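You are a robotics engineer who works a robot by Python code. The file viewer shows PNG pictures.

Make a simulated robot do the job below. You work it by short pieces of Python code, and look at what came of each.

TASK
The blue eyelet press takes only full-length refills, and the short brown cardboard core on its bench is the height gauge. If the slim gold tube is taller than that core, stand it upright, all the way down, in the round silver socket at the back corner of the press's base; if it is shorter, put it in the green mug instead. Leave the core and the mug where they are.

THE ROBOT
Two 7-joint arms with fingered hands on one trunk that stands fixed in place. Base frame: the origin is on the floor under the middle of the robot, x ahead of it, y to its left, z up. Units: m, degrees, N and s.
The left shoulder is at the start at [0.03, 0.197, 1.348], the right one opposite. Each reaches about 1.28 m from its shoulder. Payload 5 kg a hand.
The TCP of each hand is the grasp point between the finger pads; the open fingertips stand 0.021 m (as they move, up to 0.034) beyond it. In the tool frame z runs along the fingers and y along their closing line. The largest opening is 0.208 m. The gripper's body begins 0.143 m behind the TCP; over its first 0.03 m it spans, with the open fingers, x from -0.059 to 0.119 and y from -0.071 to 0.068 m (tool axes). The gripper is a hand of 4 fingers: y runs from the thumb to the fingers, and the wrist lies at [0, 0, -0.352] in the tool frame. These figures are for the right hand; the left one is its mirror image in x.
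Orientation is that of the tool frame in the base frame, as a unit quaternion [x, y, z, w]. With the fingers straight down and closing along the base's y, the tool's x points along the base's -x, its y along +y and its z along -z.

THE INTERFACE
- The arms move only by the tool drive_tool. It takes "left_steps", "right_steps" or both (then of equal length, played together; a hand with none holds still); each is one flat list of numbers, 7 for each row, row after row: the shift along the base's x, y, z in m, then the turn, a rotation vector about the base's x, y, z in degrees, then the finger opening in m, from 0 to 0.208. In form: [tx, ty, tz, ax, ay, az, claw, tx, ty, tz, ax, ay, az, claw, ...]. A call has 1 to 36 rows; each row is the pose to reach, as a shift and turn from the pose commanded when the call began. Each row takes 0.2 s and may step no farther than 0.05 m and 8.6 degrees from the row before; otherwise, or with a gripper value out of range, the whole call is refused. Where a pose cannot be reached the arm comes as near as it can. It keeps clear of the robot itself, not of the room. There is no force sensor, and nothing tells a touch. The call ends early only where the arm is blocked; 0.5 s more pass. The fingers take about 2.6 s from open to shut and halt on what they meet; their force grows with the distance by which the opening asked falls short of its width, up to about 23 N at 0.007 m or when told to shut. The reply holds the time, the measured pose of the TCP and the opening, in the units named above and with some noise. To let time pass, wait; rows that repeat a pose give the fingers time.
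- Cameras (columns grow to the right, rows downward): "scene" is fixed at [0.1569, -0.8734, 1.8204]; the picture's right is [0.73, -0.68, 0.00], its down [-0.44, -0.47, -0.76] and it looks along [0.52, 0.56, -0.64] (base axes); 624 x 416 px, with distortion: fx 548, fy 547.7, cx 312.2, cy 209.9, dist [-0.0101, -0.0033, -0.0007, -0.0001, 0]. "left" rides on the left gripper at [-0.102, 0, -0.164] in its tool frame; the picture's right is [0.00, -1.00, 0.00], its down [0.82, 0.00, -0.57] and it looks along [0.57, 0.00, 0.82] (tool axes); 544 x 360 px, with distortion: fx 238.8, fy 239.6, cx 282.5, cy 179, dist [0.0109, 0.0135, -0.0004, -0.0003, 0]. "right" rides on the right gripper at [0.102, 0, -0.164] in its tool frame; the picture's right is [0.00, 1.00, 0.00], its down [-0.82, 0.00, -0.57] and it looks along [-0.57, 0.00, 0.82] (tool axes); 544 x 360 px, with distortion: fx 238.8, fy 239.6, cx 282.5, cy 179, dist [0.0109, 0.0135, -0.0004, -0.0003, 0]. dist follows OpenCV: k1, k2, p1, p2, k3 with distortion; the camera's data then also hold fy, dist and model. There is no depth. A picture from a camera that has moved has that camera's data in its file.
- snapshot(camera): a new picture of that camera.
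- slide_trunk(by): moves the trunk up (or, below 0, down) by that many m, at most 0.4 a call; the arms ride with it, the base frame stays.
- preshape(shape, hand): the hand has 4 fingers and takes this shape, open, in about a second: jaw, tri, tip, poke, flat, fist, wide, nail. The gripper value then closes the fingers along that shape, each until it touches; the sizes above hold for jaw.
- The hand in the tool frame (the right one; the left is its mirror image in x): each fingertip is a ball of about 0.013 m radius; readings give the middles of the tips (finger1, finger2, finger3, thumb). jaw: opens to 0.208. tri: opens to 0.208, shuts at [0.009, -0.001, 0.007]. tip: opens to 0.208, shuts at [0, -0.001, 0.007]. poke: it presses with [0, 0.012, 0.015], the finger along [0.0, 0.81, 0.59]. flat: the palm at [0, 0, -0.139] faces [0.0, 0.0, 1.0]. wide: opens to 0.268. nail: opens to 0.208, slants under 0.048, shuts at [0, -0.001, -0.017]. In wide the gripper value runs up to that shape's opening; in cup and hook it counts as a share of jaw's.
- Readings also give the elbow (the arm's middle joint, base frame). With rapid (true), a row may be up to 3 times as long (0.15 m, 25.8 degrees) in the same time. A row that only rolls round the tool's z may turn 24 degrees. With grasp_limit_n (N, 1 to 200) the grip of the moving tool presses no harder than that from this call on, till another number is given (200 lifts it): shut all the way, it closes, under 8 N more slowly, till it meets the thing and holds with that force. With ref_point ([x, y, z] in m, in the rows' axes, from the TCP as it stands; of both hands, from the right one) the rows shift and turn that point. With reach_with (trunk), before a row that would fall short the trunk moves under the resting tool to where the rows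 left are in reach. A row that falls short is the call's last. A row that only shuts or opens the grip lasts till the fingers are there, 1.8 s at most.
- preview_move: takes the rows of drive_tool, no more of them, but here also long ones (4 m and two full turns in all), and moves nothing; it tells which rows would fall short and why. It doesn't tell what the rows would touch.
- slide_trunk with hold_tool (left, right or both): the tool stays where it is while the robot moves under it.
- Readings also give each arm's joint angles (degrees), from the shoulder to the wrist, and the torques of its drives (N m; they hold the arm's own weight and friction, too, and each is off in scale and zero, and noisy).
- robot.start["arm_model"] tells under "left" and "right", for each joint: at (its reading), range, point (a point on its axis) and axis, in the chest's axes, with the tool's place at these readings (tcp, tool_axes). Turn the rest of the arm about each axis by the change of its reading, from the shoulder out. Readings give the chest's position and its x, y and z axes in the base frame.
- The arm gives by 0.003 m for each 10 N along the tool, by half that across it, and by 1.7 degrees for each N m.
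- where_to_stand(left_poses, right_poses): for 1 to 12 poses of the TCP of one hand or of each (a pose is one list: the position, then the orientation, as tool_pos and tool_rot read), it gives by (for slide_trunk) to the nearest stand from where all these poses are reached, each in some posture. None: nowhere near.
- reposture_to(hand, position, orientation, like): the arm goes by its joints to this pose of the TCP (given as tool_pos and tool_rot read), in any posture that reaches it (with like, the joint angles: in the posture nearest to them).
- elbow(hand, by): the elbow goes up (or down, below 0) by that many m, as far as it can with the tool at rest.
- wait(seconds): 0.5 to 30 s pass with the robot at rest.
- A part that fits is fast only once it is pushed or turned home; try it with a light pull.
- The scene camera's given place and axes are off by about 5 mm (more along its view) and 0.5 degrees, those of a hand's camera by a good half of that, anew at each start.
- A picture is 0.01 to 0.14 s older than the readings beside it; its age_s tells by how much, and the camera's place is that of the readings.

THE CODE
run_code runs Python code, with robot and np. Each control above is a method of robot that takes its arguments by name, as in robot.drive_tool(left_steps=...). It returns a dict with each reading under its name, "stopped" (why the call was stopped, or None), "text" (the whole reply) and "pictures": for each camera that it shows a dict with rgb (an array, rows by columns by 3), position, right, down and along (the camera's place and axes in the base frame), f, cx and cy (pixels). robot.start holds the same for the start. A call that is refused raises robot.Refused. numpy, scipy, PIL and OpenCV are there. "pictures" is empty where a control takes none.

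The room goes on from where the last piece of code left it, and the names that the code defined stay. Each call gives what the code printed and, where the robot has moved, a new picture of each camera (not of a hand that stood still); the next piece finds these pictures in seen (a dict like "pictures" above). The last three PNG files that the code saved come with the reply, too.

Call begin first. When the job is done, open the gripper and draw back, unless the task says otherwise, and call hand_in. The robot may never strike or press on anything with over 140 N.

Request:
begin()

```text
The code runs in /workdir/runs/start0.
clock: 0.0
left_tool_pos: [0.7461, 0.107, 1.1441]
left_tool_rot: [0.0, 1.0, 0.0, 0.0]
left_grip_width: 0.2081
left_shape: jaw
left_fingertips: [[-0.0365, 0.1165, 0.0078], [0.0005, 0.1172, 0.0077], [0.0372, 0.1172, 0.0079], [0.0001, -0.1199, 0.006]]
left_joint angles: [-13.5, 39.9, -4.2, 86.3, -20.0, 58.9, 111.4]
left_joint torques: [-22.07, -50.54, 9.82, -20.91, -0.3, 0.34, 0.2]
left_elbow: [0.3616, 0.2407, 1.6925]
right_tool_pos: [0.6935, -0.5855, 1.1064]
right_tool_rot: [0.0, 1.0, 0.001, -0.002]
right_grip_width: 0.2079
right_shape: jaw
right_fingertips: [[0.037, 0.115, 0.0088], [0.0004, 0.1159, 0.0092], [-0.0363, 0.1159, 0.0085], [0.0002, -0.1187, 0.0054]]
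right_joint angles: [14.3, 35.9, -19.1, 77.5, -7.4, 58.2, -115.6]
right_joint torques: [-16.76, -40.69, 1.01, -23.99, 0.08, 0.45, -0.54]
right_elbow: [0.3336, -0.4084, 1.6565]
trunk travel left (down, up): [-0.2, 0.29]
chest position: [0.0063, -0.0009, 1.346]
chest axes: [[1.0, 0.0, -0.0044], [0.0, 1.0, 0.0014], [0.0044, -0.0014, 1.0]]
at 0 s; pictures: scene, right, left
```

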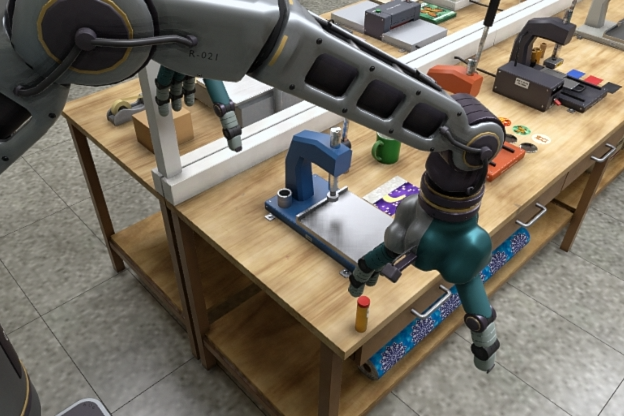

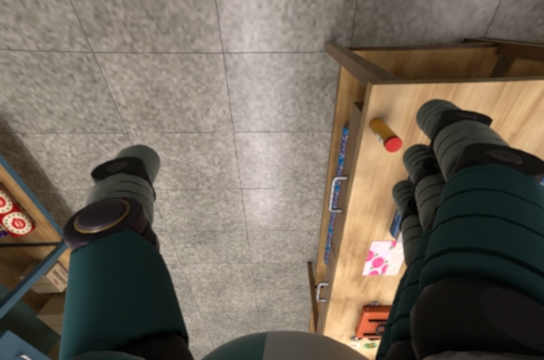

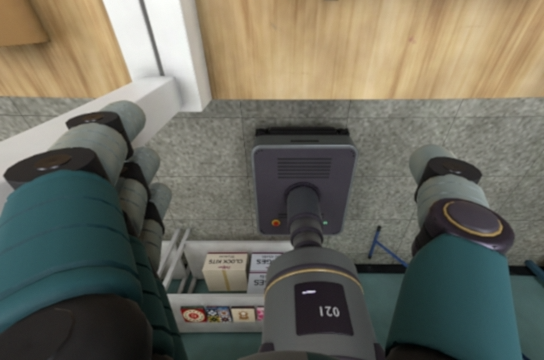

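```python
import cv2, numpy as np, json
from PIL import Image
s=robot.start
print(s.keys())
for k,p in s['pictures'].items():
    print(k,{a:(b if a!='rgb' else b.shape) for a,b in p.items()})
print(s['arm_model'])
def up(p,name,box=None,sc=3):
    im=p['rgb'] if isinstance(p,dict) else p
    if box: im=im[box[1]:box[3],box[0]:box[2]]
    im=cv2.resize(np.ascontiguousarray(im),None,fx=sc,fy=sc,interpolation=cv2.INTER_CUBIC)
    Image.fromarray(im).save(name)
up(s['pictures']['scene'],'a.png',(230,90,560,380),4)
up(s['pictures']['right'],'b.png',None,2)
```

```text
dict_keys(['stopped', 'text', 'clock', 'left_tool_pos', 'left_tool_rot', 'left_grip_width', 'left_shape', 'left_fingertips', 'left_joint angles', 'left_joint torques', 'left_elbow', 'right_tool_pos', 'right_tool_rot', 'right_grip_width', 'right_shape', 'right_fingertips', 'right_joint angles', 'right_joint torques', 'right_elbow', 'trunk travel left (down, up)', 'chest position', 'chest axes', 'pictures', 'arm_model'])
scene {'position': array([ 0.1569, -0.8734,  1.8204]), 'right': array([ 0.7296, -0.6838,  0.    ]), 'down': array([-0.4406, -0.4701, -0.7648]), 'along': array([ 0.523 ,  0.558 , -0.6443]), 'f': 548.0, 'cx': 312.2, 'cy': 209.9, 'fy': 547.7, 'dist': array([-0.0101, -0.0033, -0.0007, -0.0001,  0.    ]), 'model': 'radial', 'age_s': 0.031, 'rgb': (416, 624, 3)}
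right {'position': array([ 0.5919, -0.585 ,  1.2685]), 'right': array([0.0042, 1.    , 0.0018]), 'down': array([ 0.82  , -0.0044,  0.5723]), 'along': array([ 0.5723, -0.001 , -0.8201]), 'f': 238.8, 'cx': 282.5, 'cy': 179.0, 'fy': 239.6, 'dist': array([ 0.0109,  0.0135, -0.0004, -0.0003,  0.    ]), 'model': 'radial', 'age_s': 0.023, 'rgb': (360, 544, 3)}
left {'position': array([0.8473, 0.1081, 1.3078]), 'right': array([ 3.6e-03, -1.0e+00, -8.0e-04]), 'down': array([-0.8199, -0.0034,  0.5724]), 'along': array([-0.5724, -0.0015, -0.8199]), 'f': 238.8, 'cx': 282.5, 'cy': 179.0, 'fy': 239.6, 'dist': array([ 0.0109,  0.0135, -0.0004, -0.0003,  0.    ]), 'model': 'radial', 'age_s': 0.04, 'rgb': (360, 544, 3)}
{'left': {'at': [-13.54, 39.93, -4.16, 86.31, -20.02, 58.93, 111.41], 'range': [[-129.0, 129.0], [-84.0, 118.0], [-147.0, 147.0], [2.0, 147.0], [-164.0, 164.0], [-115.0, 115.0], [-172.0, 172.0]], 'point': [[0.0248, 0.1375, -0.1656], [0.0241, 0.1988, 0.0016], [0.1131, 0.2164, 0.1127], [0.3538, 0.2437, 0.3479], [0.4916, 0.2055, 0.3108], [0.7323, 0.1114, 0.1579], [0.7328, 0.1112, 0.0879]], 'axis': [[-0.0041, 0.3442, 0.9389], [0.2356, 0.9128, -0.3336], [-0.6205, -0.1229, -0.7745], [0.1807, 0.9387, -0.2937], [-0.8014, 0.3136, 0.5093], [0.365, 0.931, 0.0011], [-0.0078, 0.0019, 1.0]], 'slides': [False, False, False, False, False, False, False], 'tcp': [0.735, 0.1107, -0.1943], 'tool_axes': [[-1.0, 0.0, -0.0078], [0.0001, 1.0, -0.0019], [0.0078, -0.0019, -1.0]]}, 'right': {'at': [14.32, 35.93, -19.07, 77.48, -7.43, 58.24, -115.64], 'range': [[-129.0, 129.0], [-84.0, 118.0], [-147.0, 147.0], [2.0, 147.0], [-164.0, 164.0], [-115.0, 115.0], [-172.0, 172.0]], 'point': [[0.0248, -0.1342, -0.1652], [0.0241, -0.195, 0.0021], [0.1052, -0.2543, 0.1046], [0.3231, -0.4049, 0.3139], [0.4496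, -0.4717, 0.2769], [0.681, -0.5824, 0.1208], [0.6816, -0.5825, 0.0508]], 'axis': [[0.0041, 0.3416, -0.9399], [0.2458, 0.9107, 0.3321], [0.5654, -0.413, 0.714], [0.4896, 0.8647, 0.1124], [0.7706, -0.3687, -0.5199], [0.4327, 0.9015, 0.002], [0.0078, -0.0015, -1.0]], 'slides': [False, False, False, False, False, False, False], 'tcp': [0.6838, -0.5829, -0.2313], 'tool_axes': [[-1.0, -0.0001, -0.0078], [0.0, 1.0, -0.0015], [0.0078, -0.0015, -1.0]]}}
at 0 s; pictures: a.png, b.png
```

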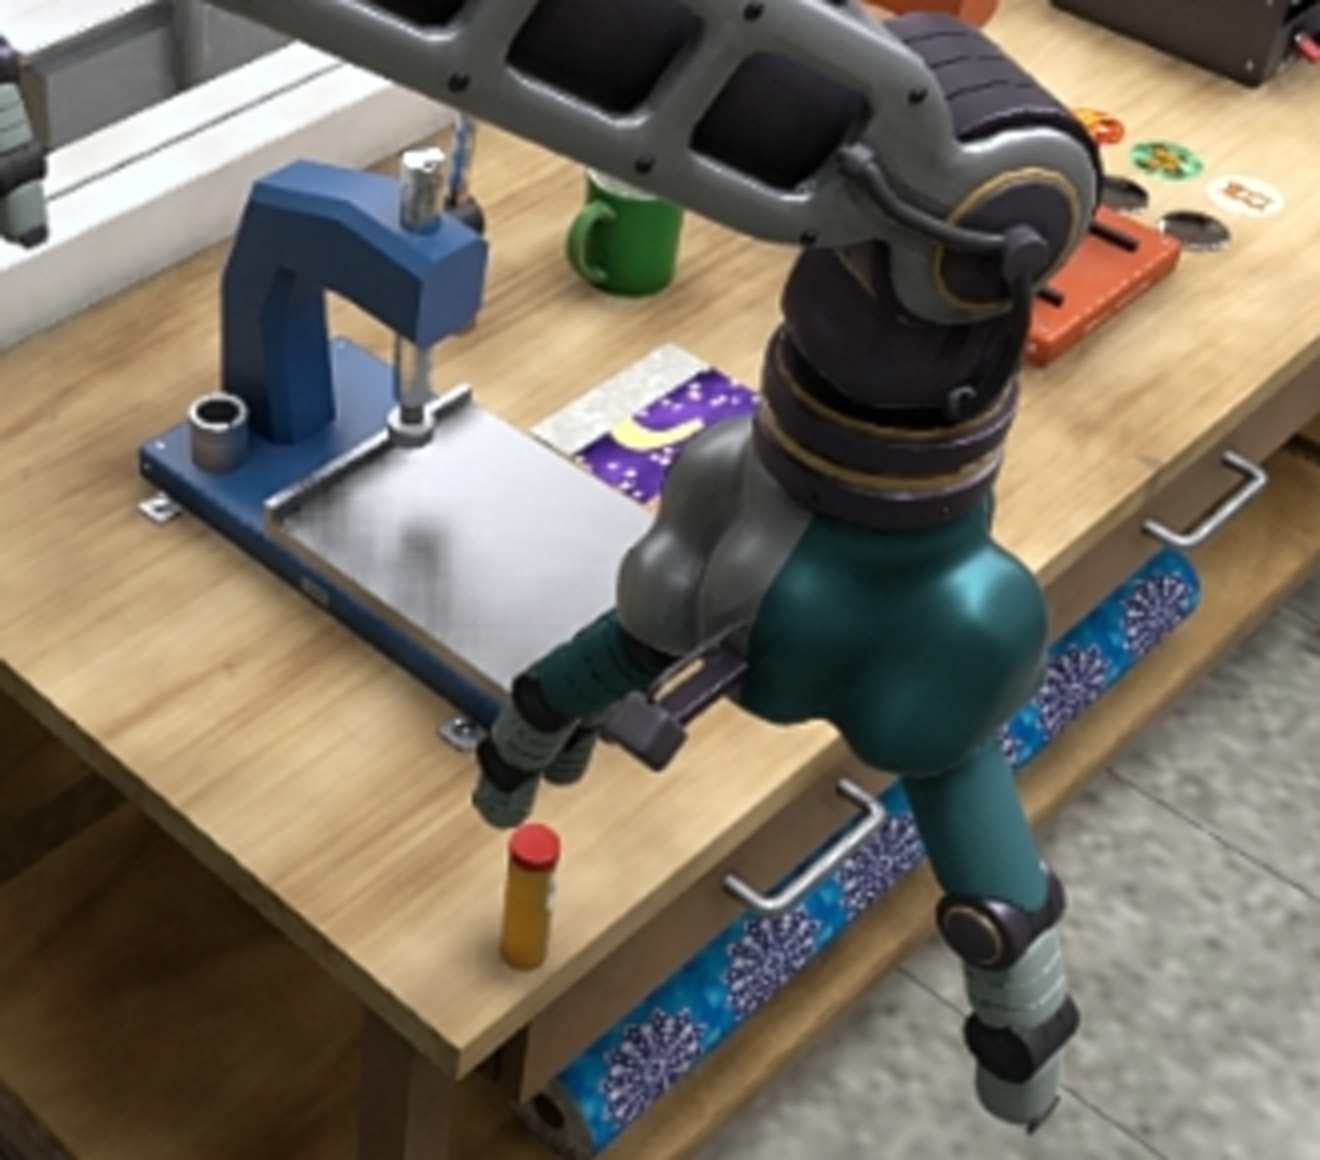

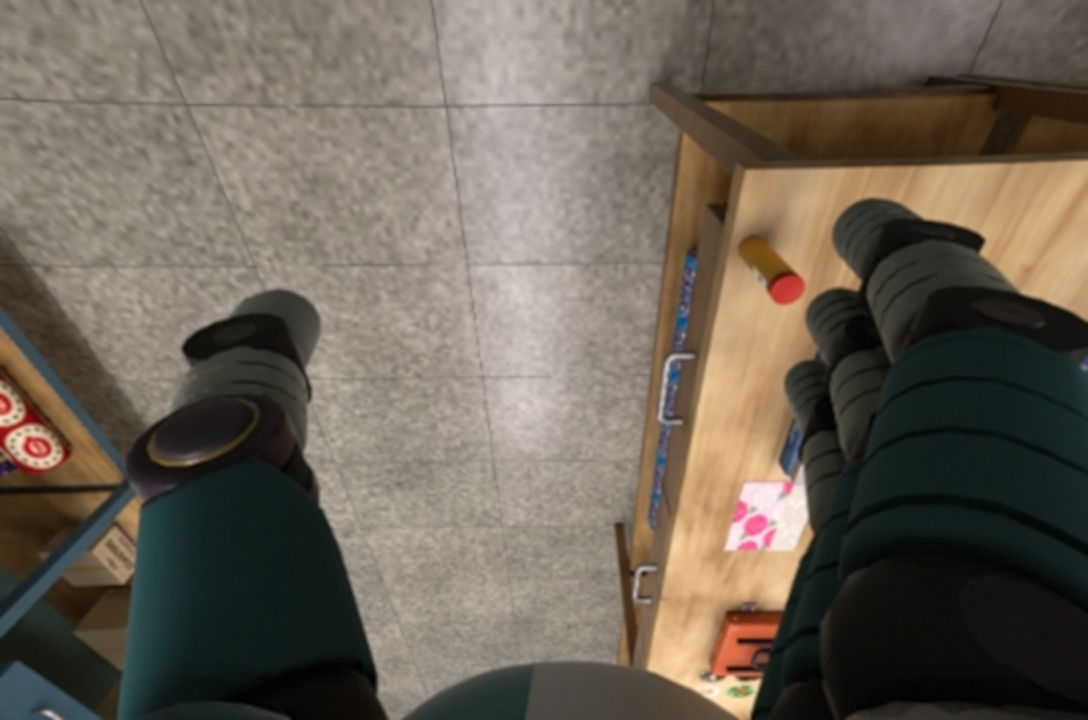

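```python
from scipy.spatial.transform import Rotation as R
def Kmat(p): return np.array([[p['f'],0,p['cx']],[0,p['fy'],p['cy']],[0,0,1.]])
def axes(p): return np.array([p['right'],p['down'],p['along']],float)
def ray(p,u,v):
    x=cv2.undistortPoints(np.array([[[u,v]]],float),Kmat(p),np.array(p['dist'],float))[0,0]
    d=axes(p).T@np.array([x[0],x[1],1.]); return np.array(p['position'],float),d/np.linalg.norm(d)
def onz(p,u,v,z):
    o,d=ray(p,u,v); return o+d*(z-o[2])/d[2]
def proj(p,X):
    X=np.atleast_2d(np.array(X,float)); c=(X-p['position'])@axes(p).T
    r,_=cv2.projectPoints(c,np.zeros(3),np.zeros(3),Kmat(p),np.array(p['dist'],float)); return r[:,0].squeeze()
def tri(obs):
    A=np.zeros((3,3));b=np.zeros(3);rs=[]
    for p,u,v in obs:
        o,d=ray(p,u,v);M=np.eye(3)-np.outer(d,d);A+=M;b+=M@o;rs.append((o,M))
    X=np.linalg.solve(A,b); return X,[round(float(np.linalg.norm(M@(X-o))),4) for o,M in rs]
np.set_printoptions(precision=4,suppress=True)
S0=s['pictures']['scene'];R0=s['pictures']['right'];L0=s['pictures']['left']
def sc(x,y,box=(230,90),k=4): return (box[0]+(x+.5)/k-.5, box[1]+(y+.5)/k-.5)
print('cap',tri([(S0,*sc(535,843)),(R0,*sc(787,289,(0,0),2))]))
print('corner',tri([(S0,*sc(462,1050)),(R0,*sc(745,168,(0,0),2))]))
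print('base',tri([(S0,*sc(524,952)),(R0,*sc(754,250,(0,0),2))]))
up(S0,'a.png',None,2)
```

```text
cap (array([ 0.7895, -0.3748,  0.8782]), [0.0093, 0.0093])
corner (array([ 0.6968, -0.4138,  0.8175]), [0.0095, 0.0095])
base (array([ 0.7851, -0.3784,  0.792 ]), [0.0088, 0.0088])
at 0 s; pictures: a.png
```

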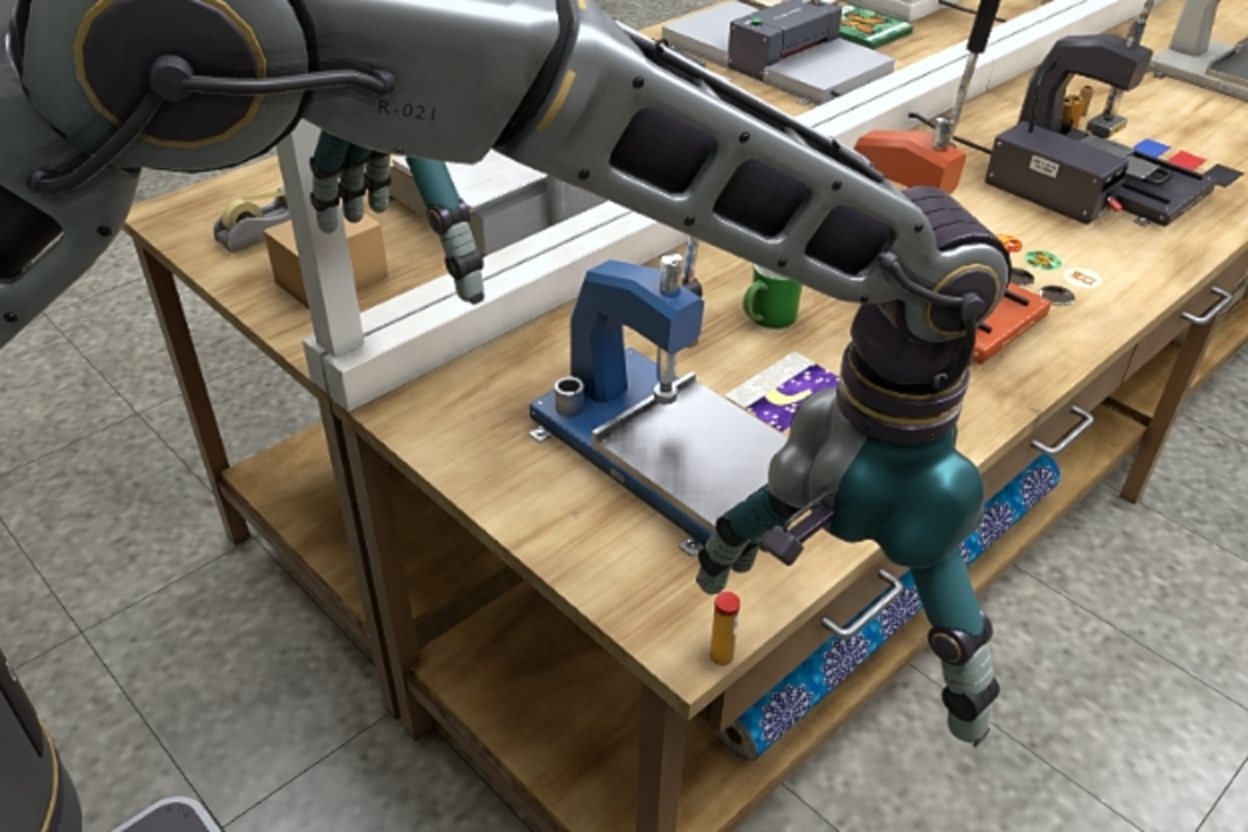

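```python
last=s
cmd={h:(np.array(s[h+'_tool_pos']),R.from_quat(s[h+'_tool_rot']),0.208) for h in('left','right')}
def rows_to(h,pos=None,rot=None,grip=None,step=0.04,astep=7,n=None,frm=None):
    p0,r0,g0=frm or cmd[h]
    pos=p0 if pos is None else np.array(pos,float); rot=r0 if rot is None else rot; grip=g0 if grip is None else grip
    d=pos-p0; rv=(rot*r0.inv()).as_rotvec(degrees=True)
    n=n or max(1,int(np.ceil(max(np.linalg.norm(d)/step,np.linalg.norm(rv)/astep))))
    rows=[]
    for i in range(1,n+1): rows+=list(d*i/n)+list(rv*i/n)+[grip]
    return [float(x) for x in rows],(pos,rot,grip)
def rep(r,h):
    print(h,'t',r['clock'],'pos',np.array(r[h+'_tool_pos']),'rot',np.array(r[h+'_tool_rot']),'w',r[h+'_grip_width'],'stopped',r['stopped'])
    print('   q',r[h+'_joint angles'],'elbow',r[h+'_elbow'])
def go(h,pos=None,rot=None,grip=None,step=0.04,astep=7,n=None,quiet=False,**kw):
    global last
    rows,tgt=rows_to(h,pos,rot,grip,step,astep,n)
    r=robot.drive_tool(**{h+'_steps':rows},**kw); last=r
    if r['stopped']:
        print(r['text']); cmd[h]=(np.array(r[h+'_tool_pos']),R.from_quat(r[h+'_tool_rot']),tgt[2])
    else: cmd[h]=tgt
    if not quiet: rep(r,h)
    return r
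def pv(h,pos=None,rot=None,grip=None):
    rows,_=rows_to(h,pos,rot,grip); r=robot.preview_move(**{h+'_steps':rows}); print(r['text']); return r
DOWN=R.from_quat([0,1,0,0])
pv('right',[0.50,-0.25,1.15])
r=go('right',[0.50,-0.25,1.15])
print(r['text'])
P1=r['pictures']
up(P1['scene'],'a.png',None,2);up(P1['right'],'b.png',None,2)
```

```text
every row is in reach
right fingertips at the last pose, as now bent (base frame): [[0.462, -0.133, 1.142], [0.499, -0.133, 1.142], [0.536, -0.133, 1.142], [0.499, -0.368, 1.145]]
right t 3.2 pos [ 0.5005 -0.25    1.1495] rot [ 0.     1.     0.001 -0.002] w 0.2079 stopped None
   q [-18.3, 11.6, -19.4, 126.2, -23.3, 44.9, -73.8] elbow [0.1643, -0.3284, 1.7891]
clock: 3.2
left_tool_pos: [0.7447, 0.1073, 1.144]
left_tool_rot: [0.0, 1.0, 0.001, 0.0]
left_grip_width: 0.2081
left_shape: jaw
left_fingertips: [[-0.0365, 0.1165, 0.0078], [0.0005, 0.1172, 0.0077], [0.0372, 0.1172, 0.0079], [0.0001, -0.1199, 0.006]]
left_joint angles: [-13.6, 40.1, -4.2, 86.0, -20.0, 59.2, 111.4]
left_joint torques: [-22.55, -49.07, 11.91, -20.33, -0.43, 0.07, -0.07]
left_elbow: [0.361, 0.2391, 1.6926]
right_tool_pos: [0.5005, -0.25, 1.1495]
right_tool_rot: [0.0, 1.0, 0.001, -0.002]
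right_grip_width: 0.2079
right_shape: jaw
right_fingertips: [[0.037, 0.115, 0.0088], [0.0004, 0.1159, 0.0092], [-0.0363, 0.1159, 0.0085], [0.0002, -0.1187, 0.0054]]
right_joint angles: [-18.3, 11.6, -19.4, 126.2, -23.3, 44.9, -73.8]
right_joint torques: [-12.35, -16.38, 4.89, -19.8, -0.05, 0.06, -0.51]
right_elbow: [0.1643, -0.3284, 1.7891]
right joints allow a turn about the tool's z of: [320.0, -100.0]
trunk travel left (down, up): [-0.2, 0.29]
chest position: [0.0052, -0.001, 1.346]
chest axes: [[1.0, 0.0, -0.0036], [0.0, 1.0, 0.0005], [0.0036, -0.0005, 1.0]]
Traceback (most recent call last):
  File "code3", line 31, in <module>
    up(P1['scene'],'a.png',None,2);up(P1['right'],'b.png',None,2)
       ~~^^^^^^^^^
KeyError: 'scene'
at 3 s; pictures: scene, right
```

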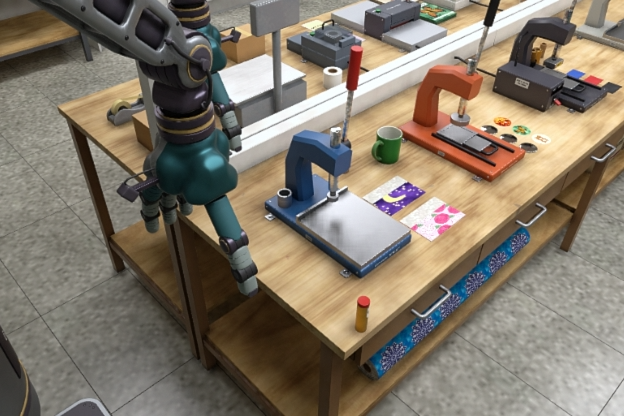

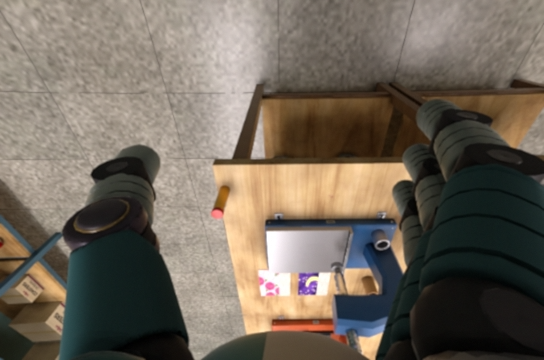

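```python
print(seen.keys())
P1=dict(seen)
up(P1['scene'],'a.png',(250,90,480,350),5);up(P1['right'],'b.png',(190,150,430,360),5)
def snap(c):
    r=robot.snapshot(camera=c); return r['pictures'][c]
print({k:v for k,v in P1['right'].items() if k!='rgb'})
```

```text
dict_keys(['scene', 'right', 'left'])
{'position': array([ 0.3971, -0.2482,  1.3141]), 'right': array([0.0047, 1.    , 0.0027]), 'down': array([ 0.8214, -0.0054,  0.5703]), 'along': array([ 0.5703, -0.0005, -0.8215]), 'f': 238.8, 'cx': 282.5, 'cy': 179.0, 'fy': 239.6, 'dist': array([ 0.0109,  0.0135, -0.0004, -0.0003,  0.    ]), 'model': 'radial', 'age_s': 0.017}
at 3 s; pictures: a.png, b.png
```

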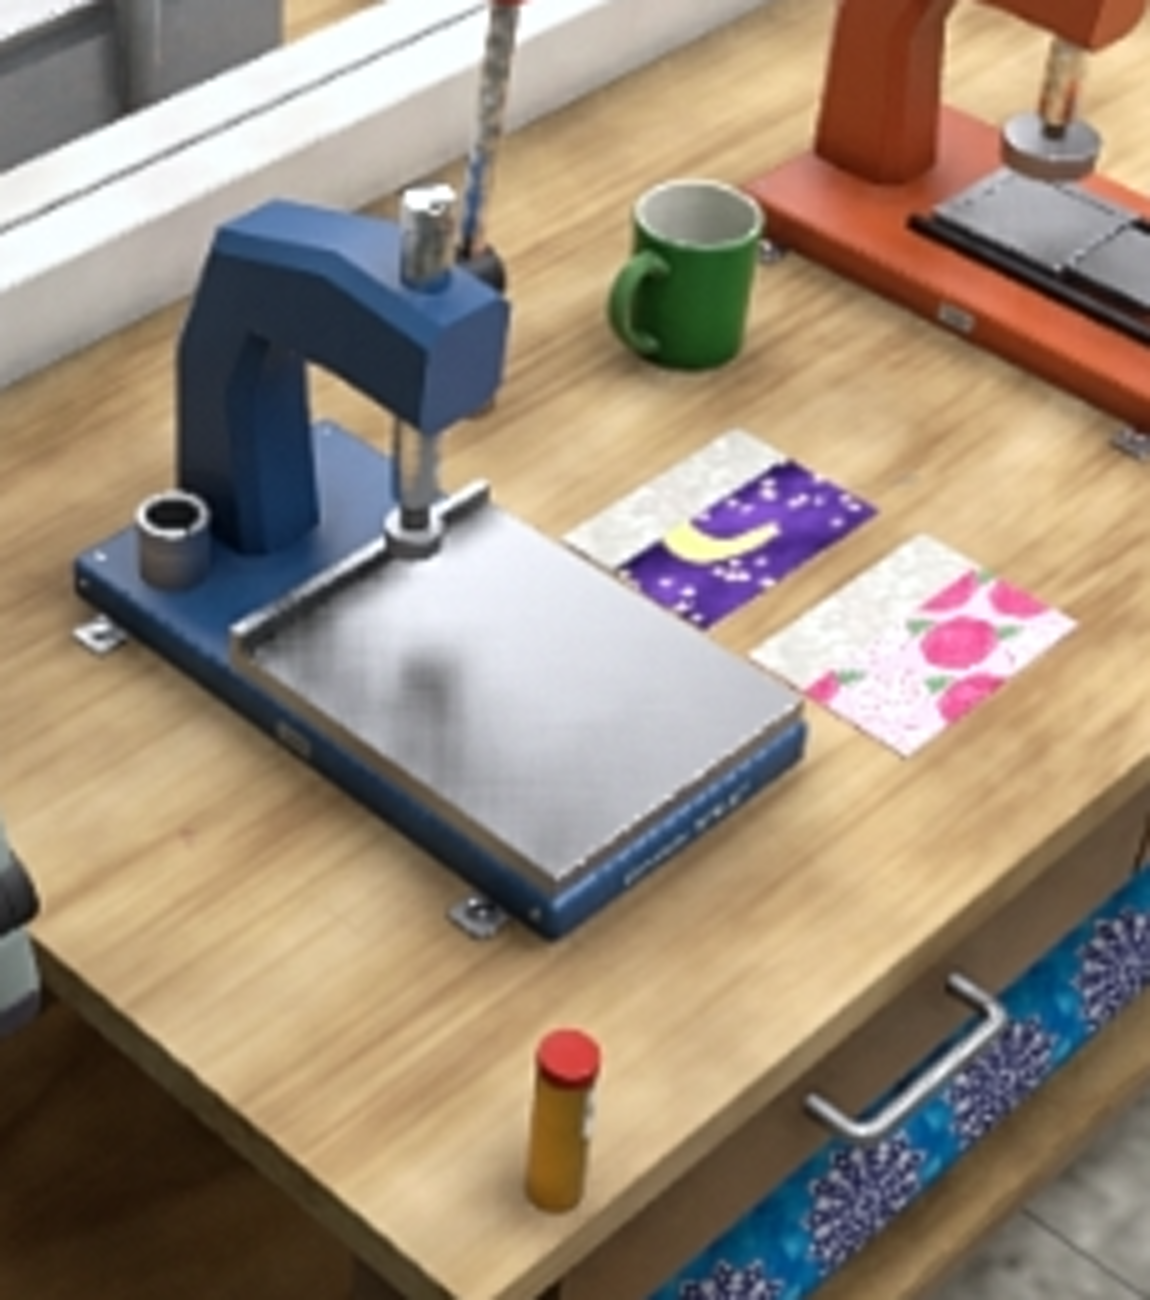

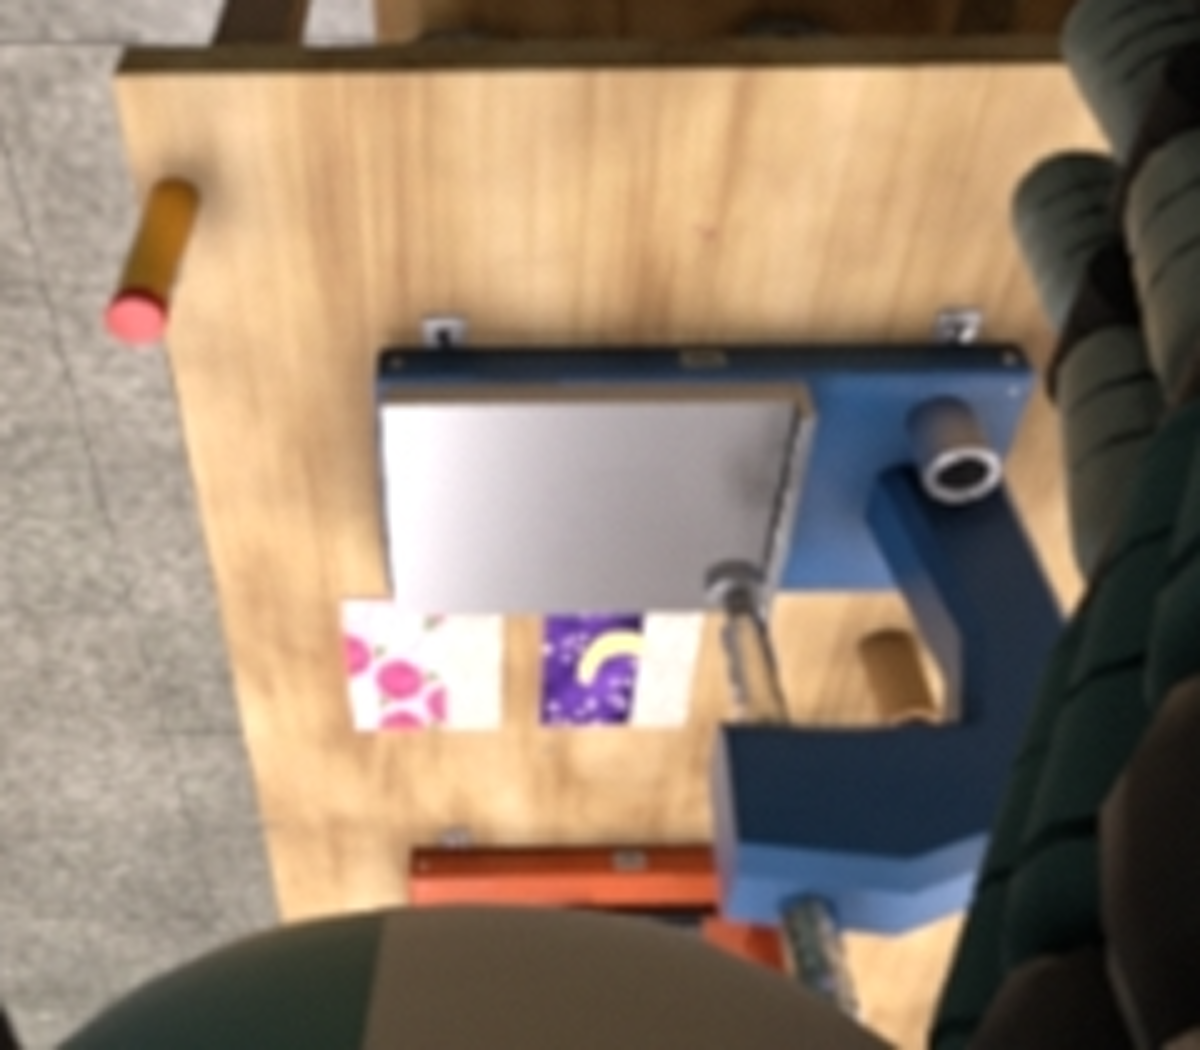

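```python
S1=P1['scene'];R1=P1['right']
a=lambda x,y:(S1,*sc(x,y,(250,90),5)); b=lambda x,y:(R1,*sc(x,y,(190,150),5))
print('cap',tri([a(568,1055),b(137,319),(R0,*sc(787,289,(0,0),2))]), tri([b(137,319),(R0,*sc(787,289,(0,0),2))]))
print('corner',tri([(S0,*sc(462,1050)),b(116,74),(R0,*sc(745,168,(0,0),2))]),tri([b(116,74),(R0,*sc(745,168,(0,0),2))]))
print('socket',tri([a(173,513),b(962,473)]))
print('card',tri([a(908,757),b(342,602)]),tri([a(1077,623),b(356,730)]),tri([a(921,534),b(498,728)]),tri([a(738,430),b(687,725)]))
print('plate',tri([a(556,880),b(382,405)]),tri([a(802,703),b(396,611)]))
print('foot',tri([a(478,915),b(444,331)]),tri([a(100,633),b(959,325)]))
print('head',tri([a(428,350),b(735,843)]),tri([a(422,432),b(720,728)]))
print('core base',onz(*b(885,645),0.80))
print('mug',onz(*a(692,340),0.80))
for z in (1.1,1.15,1.2,1.25): print('lever top',onz(S1,357,47,z))
```

```text
cap (array([ 0.7665, -0.3954,  0.9165]), [0.01, 0.0008, 0.0096]) (array([ 0.7748, -0.3996,  0.9068]), [0.0001, 0.0001])
corner (array([ 0.6953, -0.4156,  0.8216]), [0.0096, 0.0002, 0.0095]) (array([ 0.7019, -0.4201,  0.8096]), [0.0006, 0.0006])
socket (array([0.877 , 0.0028, 0.9197]), [0.0064, 0.0064])
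card (array([ 1.0897, -0.3298,  0.8405]), [0.002, 0.002]) (array([ 1.2419, -0.3286,  0.8414]), [0.0027, 0.0027]) (array([ 1.2385, -0.2248,  0.8437]), [0.0039, 0.0039]) (array([ 1.2436, -0.0863,  0.8393]), [0.0042, 0.0042])
plate (array([ 0.8593, -0.2914,  0.8836]), [0.0016, 0.0016]) (array([ 1.0443, -0.2905,  0.8792]), [0.003, 0.003])
foot (array([ 0.8411, -0.2596,  0.8483]), [0.0015, 0.0015]) (array([0.825 , 0.006 , 0.8669]), [0.0048, 0.0048])
head (array([ 0.9266, -0.1332,  1.0706]), [0.0056, 0.0056]) (array([ 0.9258, -0.1311,  1.0217]), [0.0054, 0.0054])
core base [1.1997 0.0581 0.8   ]
mug [1.3465 0.0345 0.8   ]
lever top [1.3908 0.2363 1.1   ]
lever top [1.3051 0.1592 1.15  ]
lever top [1.2195 0.0822 1.2   ]
lever top [1.1339 0.0052 1.25  ]
at 3 s; pictures: none, as the robot has not moved
```

```python
def ori(yaw=0,tilt=0,roll=0):
    return R.from_euler('z',yaw,degrees=True)*R.from_euler('y',-tilt,degrees=True)*DOWN*R.from_euler('z',roll,degrees=True)
V={'R0':R0,'R1':R1}
pv('right',[0.68,-0.30,1.12],ori(10,30))
r=go('right',[0.68,-0.30,1.12],ori(10,30))
robot.wait(seconds=0.5)
V['R2']=snap('right')
def upr(p,name,box=None,sc=3):
    up(p['rgb'][::-1,::-1],name,box,sc)
up(V['R2'],'a.png',None,2.5)
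```

```text
every row is in reach
right fingertips at the last pose, as now bent (base frame): [[0.632, -0.19, 1.094], [0.663, -0.184, 1.113], [0.695, -0.179, 1.132], [0.702, -0.416, 1.116]]
right t 5.3 pos [ 0.679  -0.2995  1.1198] rot [-0.084  0.962  0.023  0.259] w 0.2079 stopped None
   q [-1.2, 17.0, -14.4, 126.3, -25.8, 5.4, -91.7] elbow [0.2103, -0.3553, 1.7631]
at 6 s; pictures: scene, right, a.png
```

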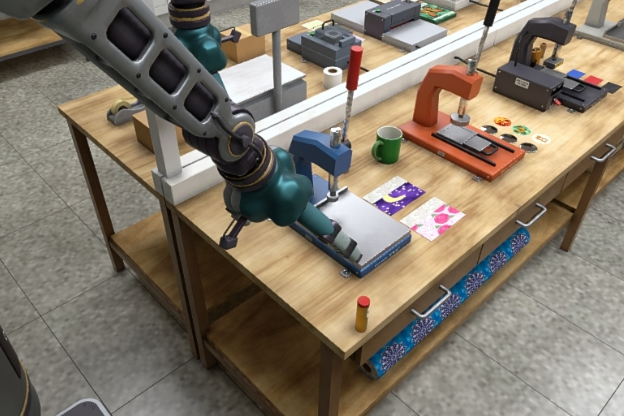

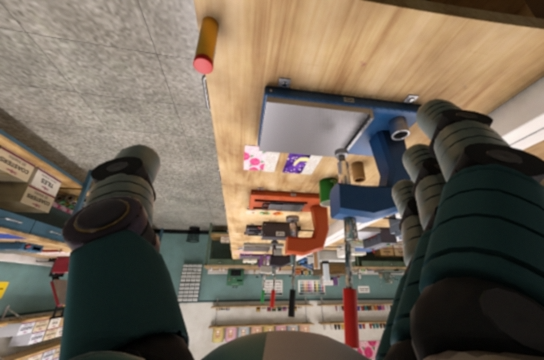

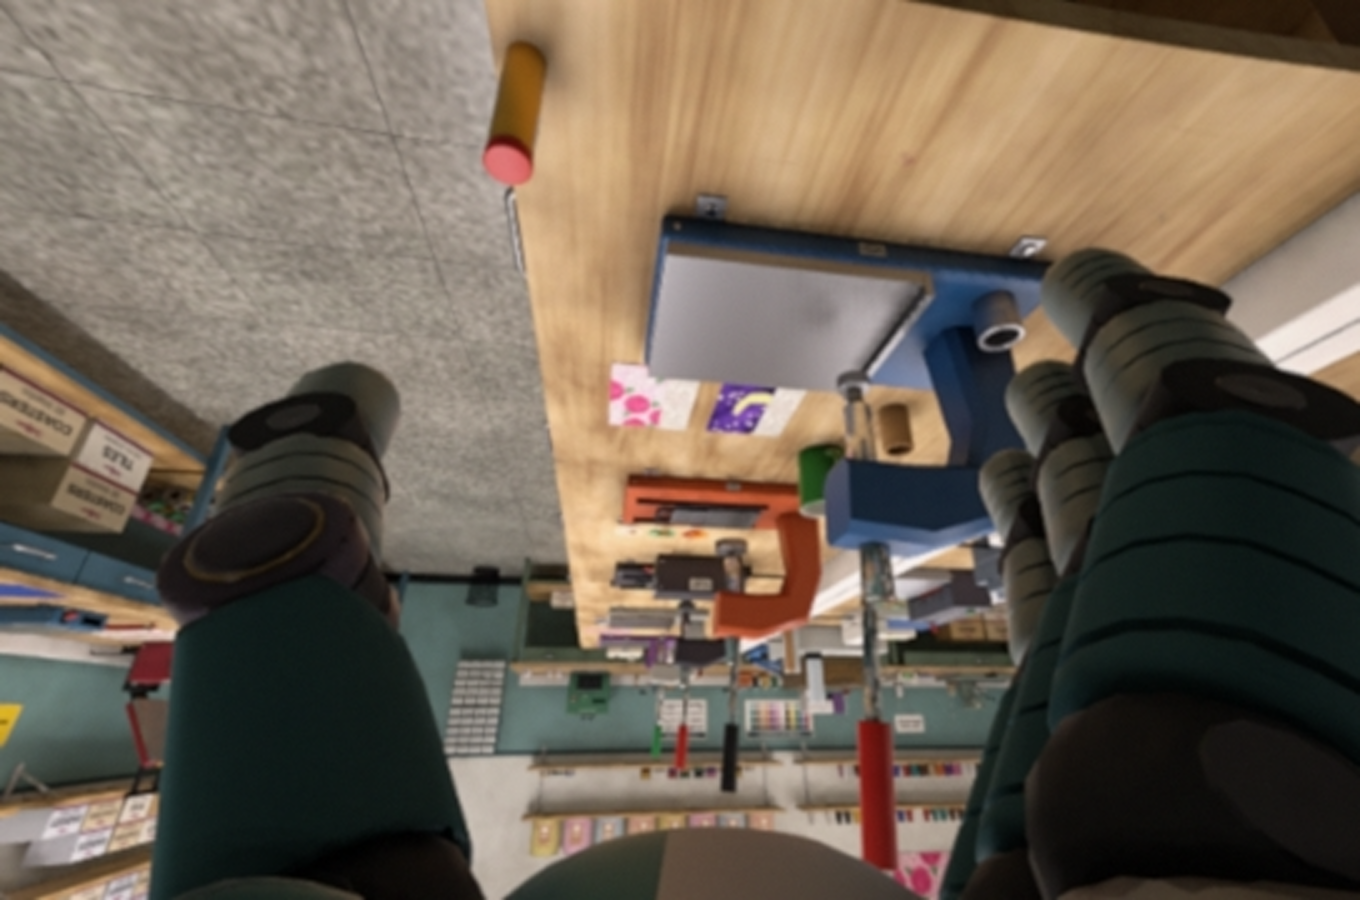

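```python
c=lambda x,y:(V['R2'],*sc(x,y,(0,0),2.5))
r0=lambda x,y:(R0,*sc(x,y,(0,0),2))
print('cap',tri([r0(787,289),b(137,319),c(508,161)]))
print('socket',tri([b(962,473),c(1000,337)]),tri([a(173,513),b(962,473),c(1000,337)]))
print('card',tri([b(342,602),c(611,364)]),tri([b(356,730),c(610,424)]))
print('foot',tri([b(444,331),c(711,207)]),tri([b(959,325),c(1029,246)]))
print('lever red bottom',tri([(S1,352,89),c(876,721)]))
print('core base',tri([b(885,645),c(892,412)]))
up(V['R2'],'a.png',(310,140,420,220),10)
```

```text
cap (array([ 0.7748, -0.4001,  0.9083]), [0.0008, 0.0013, 0.0018])
socket (array([0.9297, 0.0278, 0.8713]), [0.0024, 0.0024]) (array([0.8888, 0.0054, 0.908 ]), [0.0121, 0.0042, 0.0118])
card (array([ 1.1412, -0.3378,  0.8062]), [0.0031, 0.0031]) (array([ 1.2862, -0.3352,  0.8158]), [0.0022, 0.0022])
foot (array([ 0.8821, -0.2609,  0.8058]), [0.002, 0.002]) (array([0.8794, 0.0375, 0.8053]), [0.0017, 0.0017])
lever red bottom (array([ 1.0218, -0.0935,  1.208 ]), [0.0058, 0.0058])
core base (array([1.1964, 0.0551, 0.8064]), [0.0038, 0.0038])
at 6 s; pictures: a.png
```

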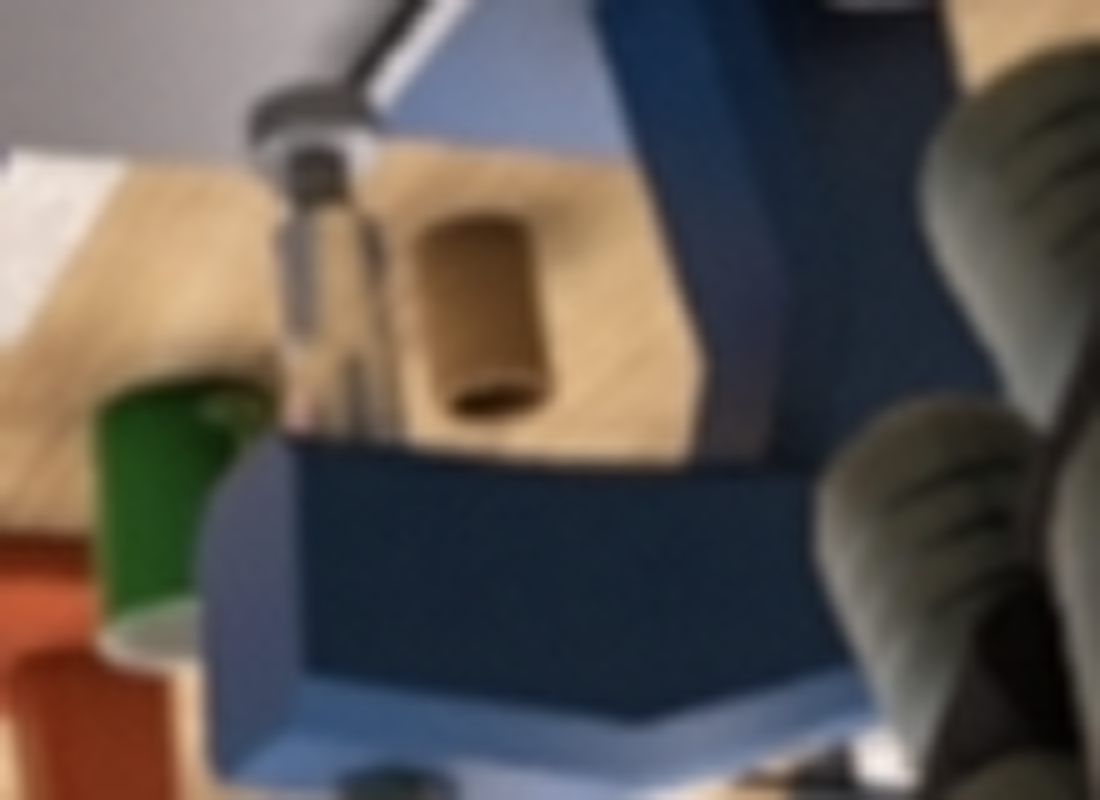

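```python
from scipy.optimize import minimize_scalar
def height(p,base,top,z0):
    B=onz(p,*base,z0)
    f=lambda h:np.linalg.norm(proj(p,B+[0,0,h])-np.array(top))
    o=minimize_scalar(f,bounds=(0,0.3),method='bounded'); return B,round(o.x,4),round(o.fun,2)
z=lambda x,y:sc(x,y,(310,140),10)
for z0 in (0.80,0.81,0.83):
    print(z0,'core',height(V['R2'],z(476,238),z(495,400),z0),'tube',height(V['R2'],c(524,61)[1:],c(508,161)[1:],z0))
pv('right',[0.76,-0.17,1.02],ori(15,30))
```

```text
0.8 core (array([1.2062, 0.0614, 0.8   ]), np.float64(0.0632), np.float64(0.48)) tube (array([ 0.7894, -0.4063,  0.8   ]), np.float64(0.0941), np.float64(1.22))
0.81 core (array([1.1892, 0.0519, 0.81  ]), np.float64(0.0616), np.float64(0.48)) tube (array([ 0.7826, -0.4043,  0.81  ]), np.float64(0.0918), np.float64(1.22))
0.83 core (array([1.1553, 0.0329, 0.83  ]), np.float64(0.0586), np.float64(0.48)) tube (array([ 0.7691, -0.4005,  0.83  ]), np.float64(0.0872), np.float64(1.22))
every row is in reach
right fingertips at the last pose, as now bent (base frame): [[0.702, -0.064, 0.994], [0.733, -0.056, 1.013], [0.764, -0.048, 1.032], [0.792, -0.284, 1.016]]
at 6 s; pictures: scene
```

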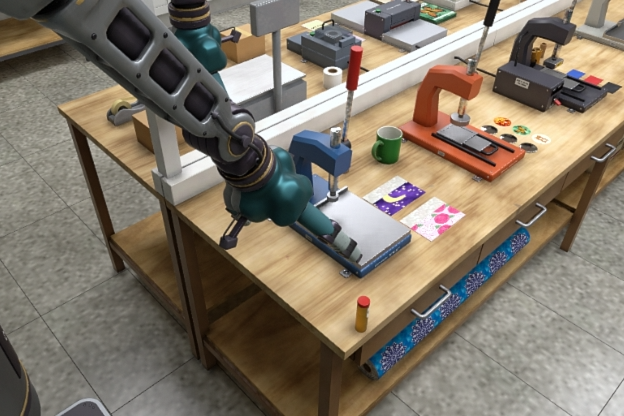

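```python
print('post base',onz(S0,170,172,0.885), 'rail corner', onz(S0,175,205,0.82))
pv('left',[0.52,0.12,1.16])
go('left',[0.52,0.12,1.16])
go('left',[0.46,0.32,1.16])
V['L1']=snap('left')
go('right',[0.76,-0.17,1.02],ori(15,30))
robot.wait(seconds=0.5)
V['R3']=snap('right')
up(V['R3'],'a.png',None,2.5)
```

```text
post base [0.7327 0.3415 0.885 ] rail corner [0.697  0.2776 0.82  ]
every row is in reach
left fingertips at the last pose, as now bent (base frame): [[0.555, 0.239, 1.153], [0.518, 0.239, 1.153], [0.481, 0.239, 1.153], [0.518, 0.002, 1.155]]
left t 8.2 pos [0.5164 0.1226 1.1626] rot [0.    1.    0.001 0.   ] w 0.2081 stopped None
   q [-21.4, 17.3, -7.4, 122.7, -23.7, 47.6, 121.4] elbow [0.2023, 0.2921, 1.7871]
left t 10.6 pos [0.457  0.3221 1.159 ] rot [0. 1. 0. 0.] w 0.2081 stopped None
   q [-7.7, 4.4, -16.4, 129.4, -26.2, 46.3, 99.6] elbow [0.1102, 0.3638, 1.7916]
right t 12.0 pos [ 0.7606 -0.1675  1.0183] rot [-0.124  0.959  0.03   0.255] w 0.2079 stopped None
   q [-14.0, 37.9, -19.9, 116.7, -23.8, -2.5, -84.7] elbow [0.3513, -0.2565, 1.7014]
at 12 s; pictures: scene, right, left, a.png
```

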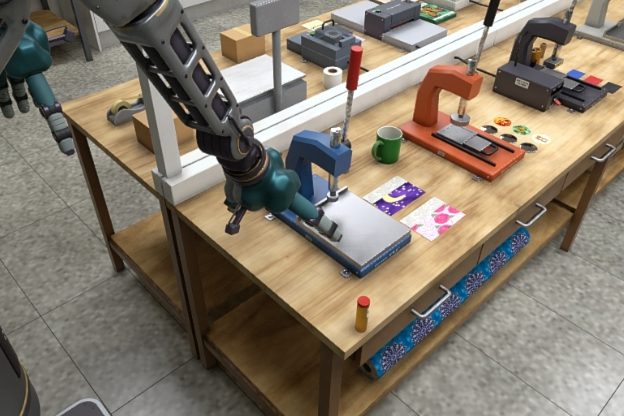

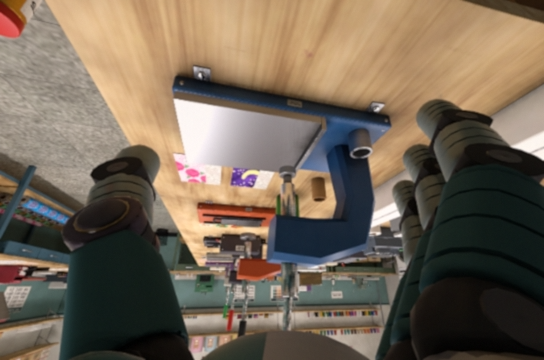

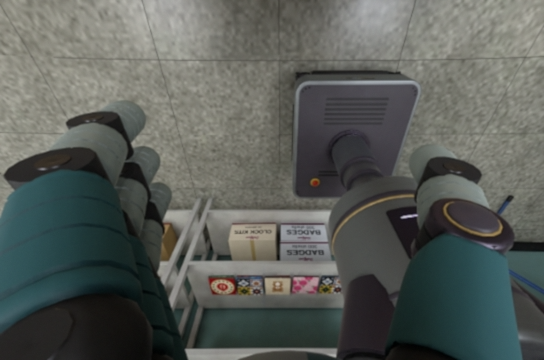

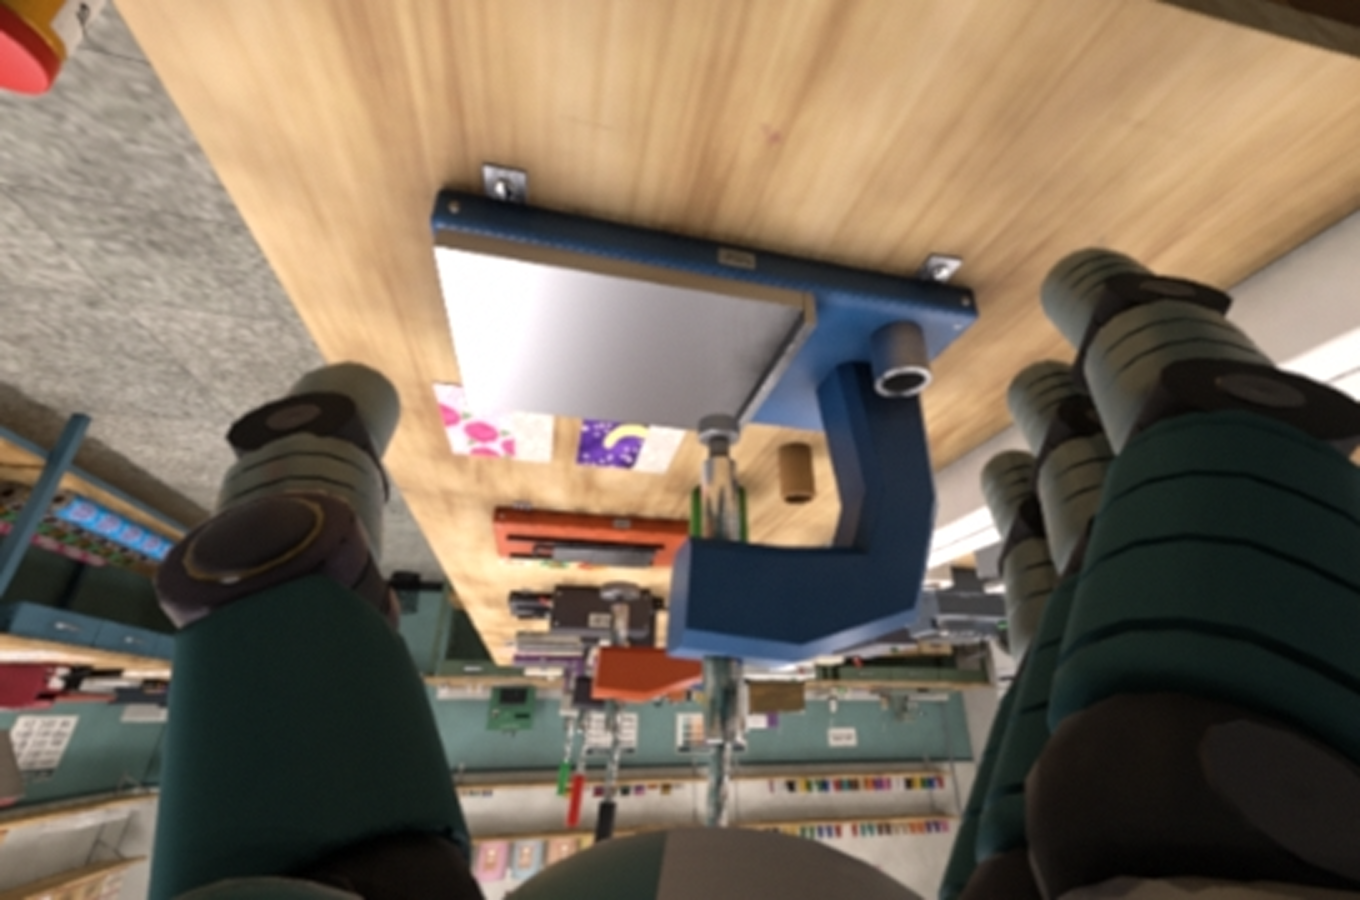

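```python
for shp in ('tip','tri'):
    r=robot.preshape(shape=shp,hand='right'); print(shp,r['right_grip_width'],r['right_fingertips'])
    for g in (0.06,0.025):
        r=go('right',grip=g,quiet=True); r=robot.wait(seconds=0.5)
        print(g,r['right_grip_width'],r['right_fingertips'])
    p=snap('right'); V['shape_'+shp]=p; up(p,shp+'.png',None,2)
    go('right',grip=0.208,quiet=True) if shp=='tip' else None
```

```text
tip 0.2079 [[0.0371, 0.1635, -0.019], [-0.0004, 0.1172, 0.0091], [-0.037, 0.1633, -0.0186], [-0.0005, -0.1198, 0.0069]]
0.06 0.0592 [[0.0376, 0.1616, -0.0158], [0.0001, 0.0418, 0.0083], [-0.0372, 0.1637, -0.0199], [-0.0006, -0.0456, 0.0055]]
0.025 0.0251 [[0.0367, 0.164, -0.021], [0.0002, 0.0256, 0.0086], [-0.0372, 0.1596, -0.0154], [-0.0001, -0.0275, 0.0048]]
tri 0.2077 [[0.0367, 0.1175, 0.0085], [-0.0001, 0.1172, 0.0084], [-0.0373, 0.164, -0.018], [0.0005, -0.1203, 0.0051]]
0.06 0.0612 [[0.0368, 0.0433, 0.0082], [0.0002, 0.0419, 0.0085], [-0.0359, 0.1601, -0.0164], [0.0002, -0.0462, 0.0051]]
0.025 0.024 [[0.0372, 0.0246, 0.0086], [-0.0003, 0.0242, 0.0084], [-0.037, 0.1639, -0.019], [-0.0001, -0.027, 0.0057]]
at 29 s; pictures: scene, right, tip.png, tri.png
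```

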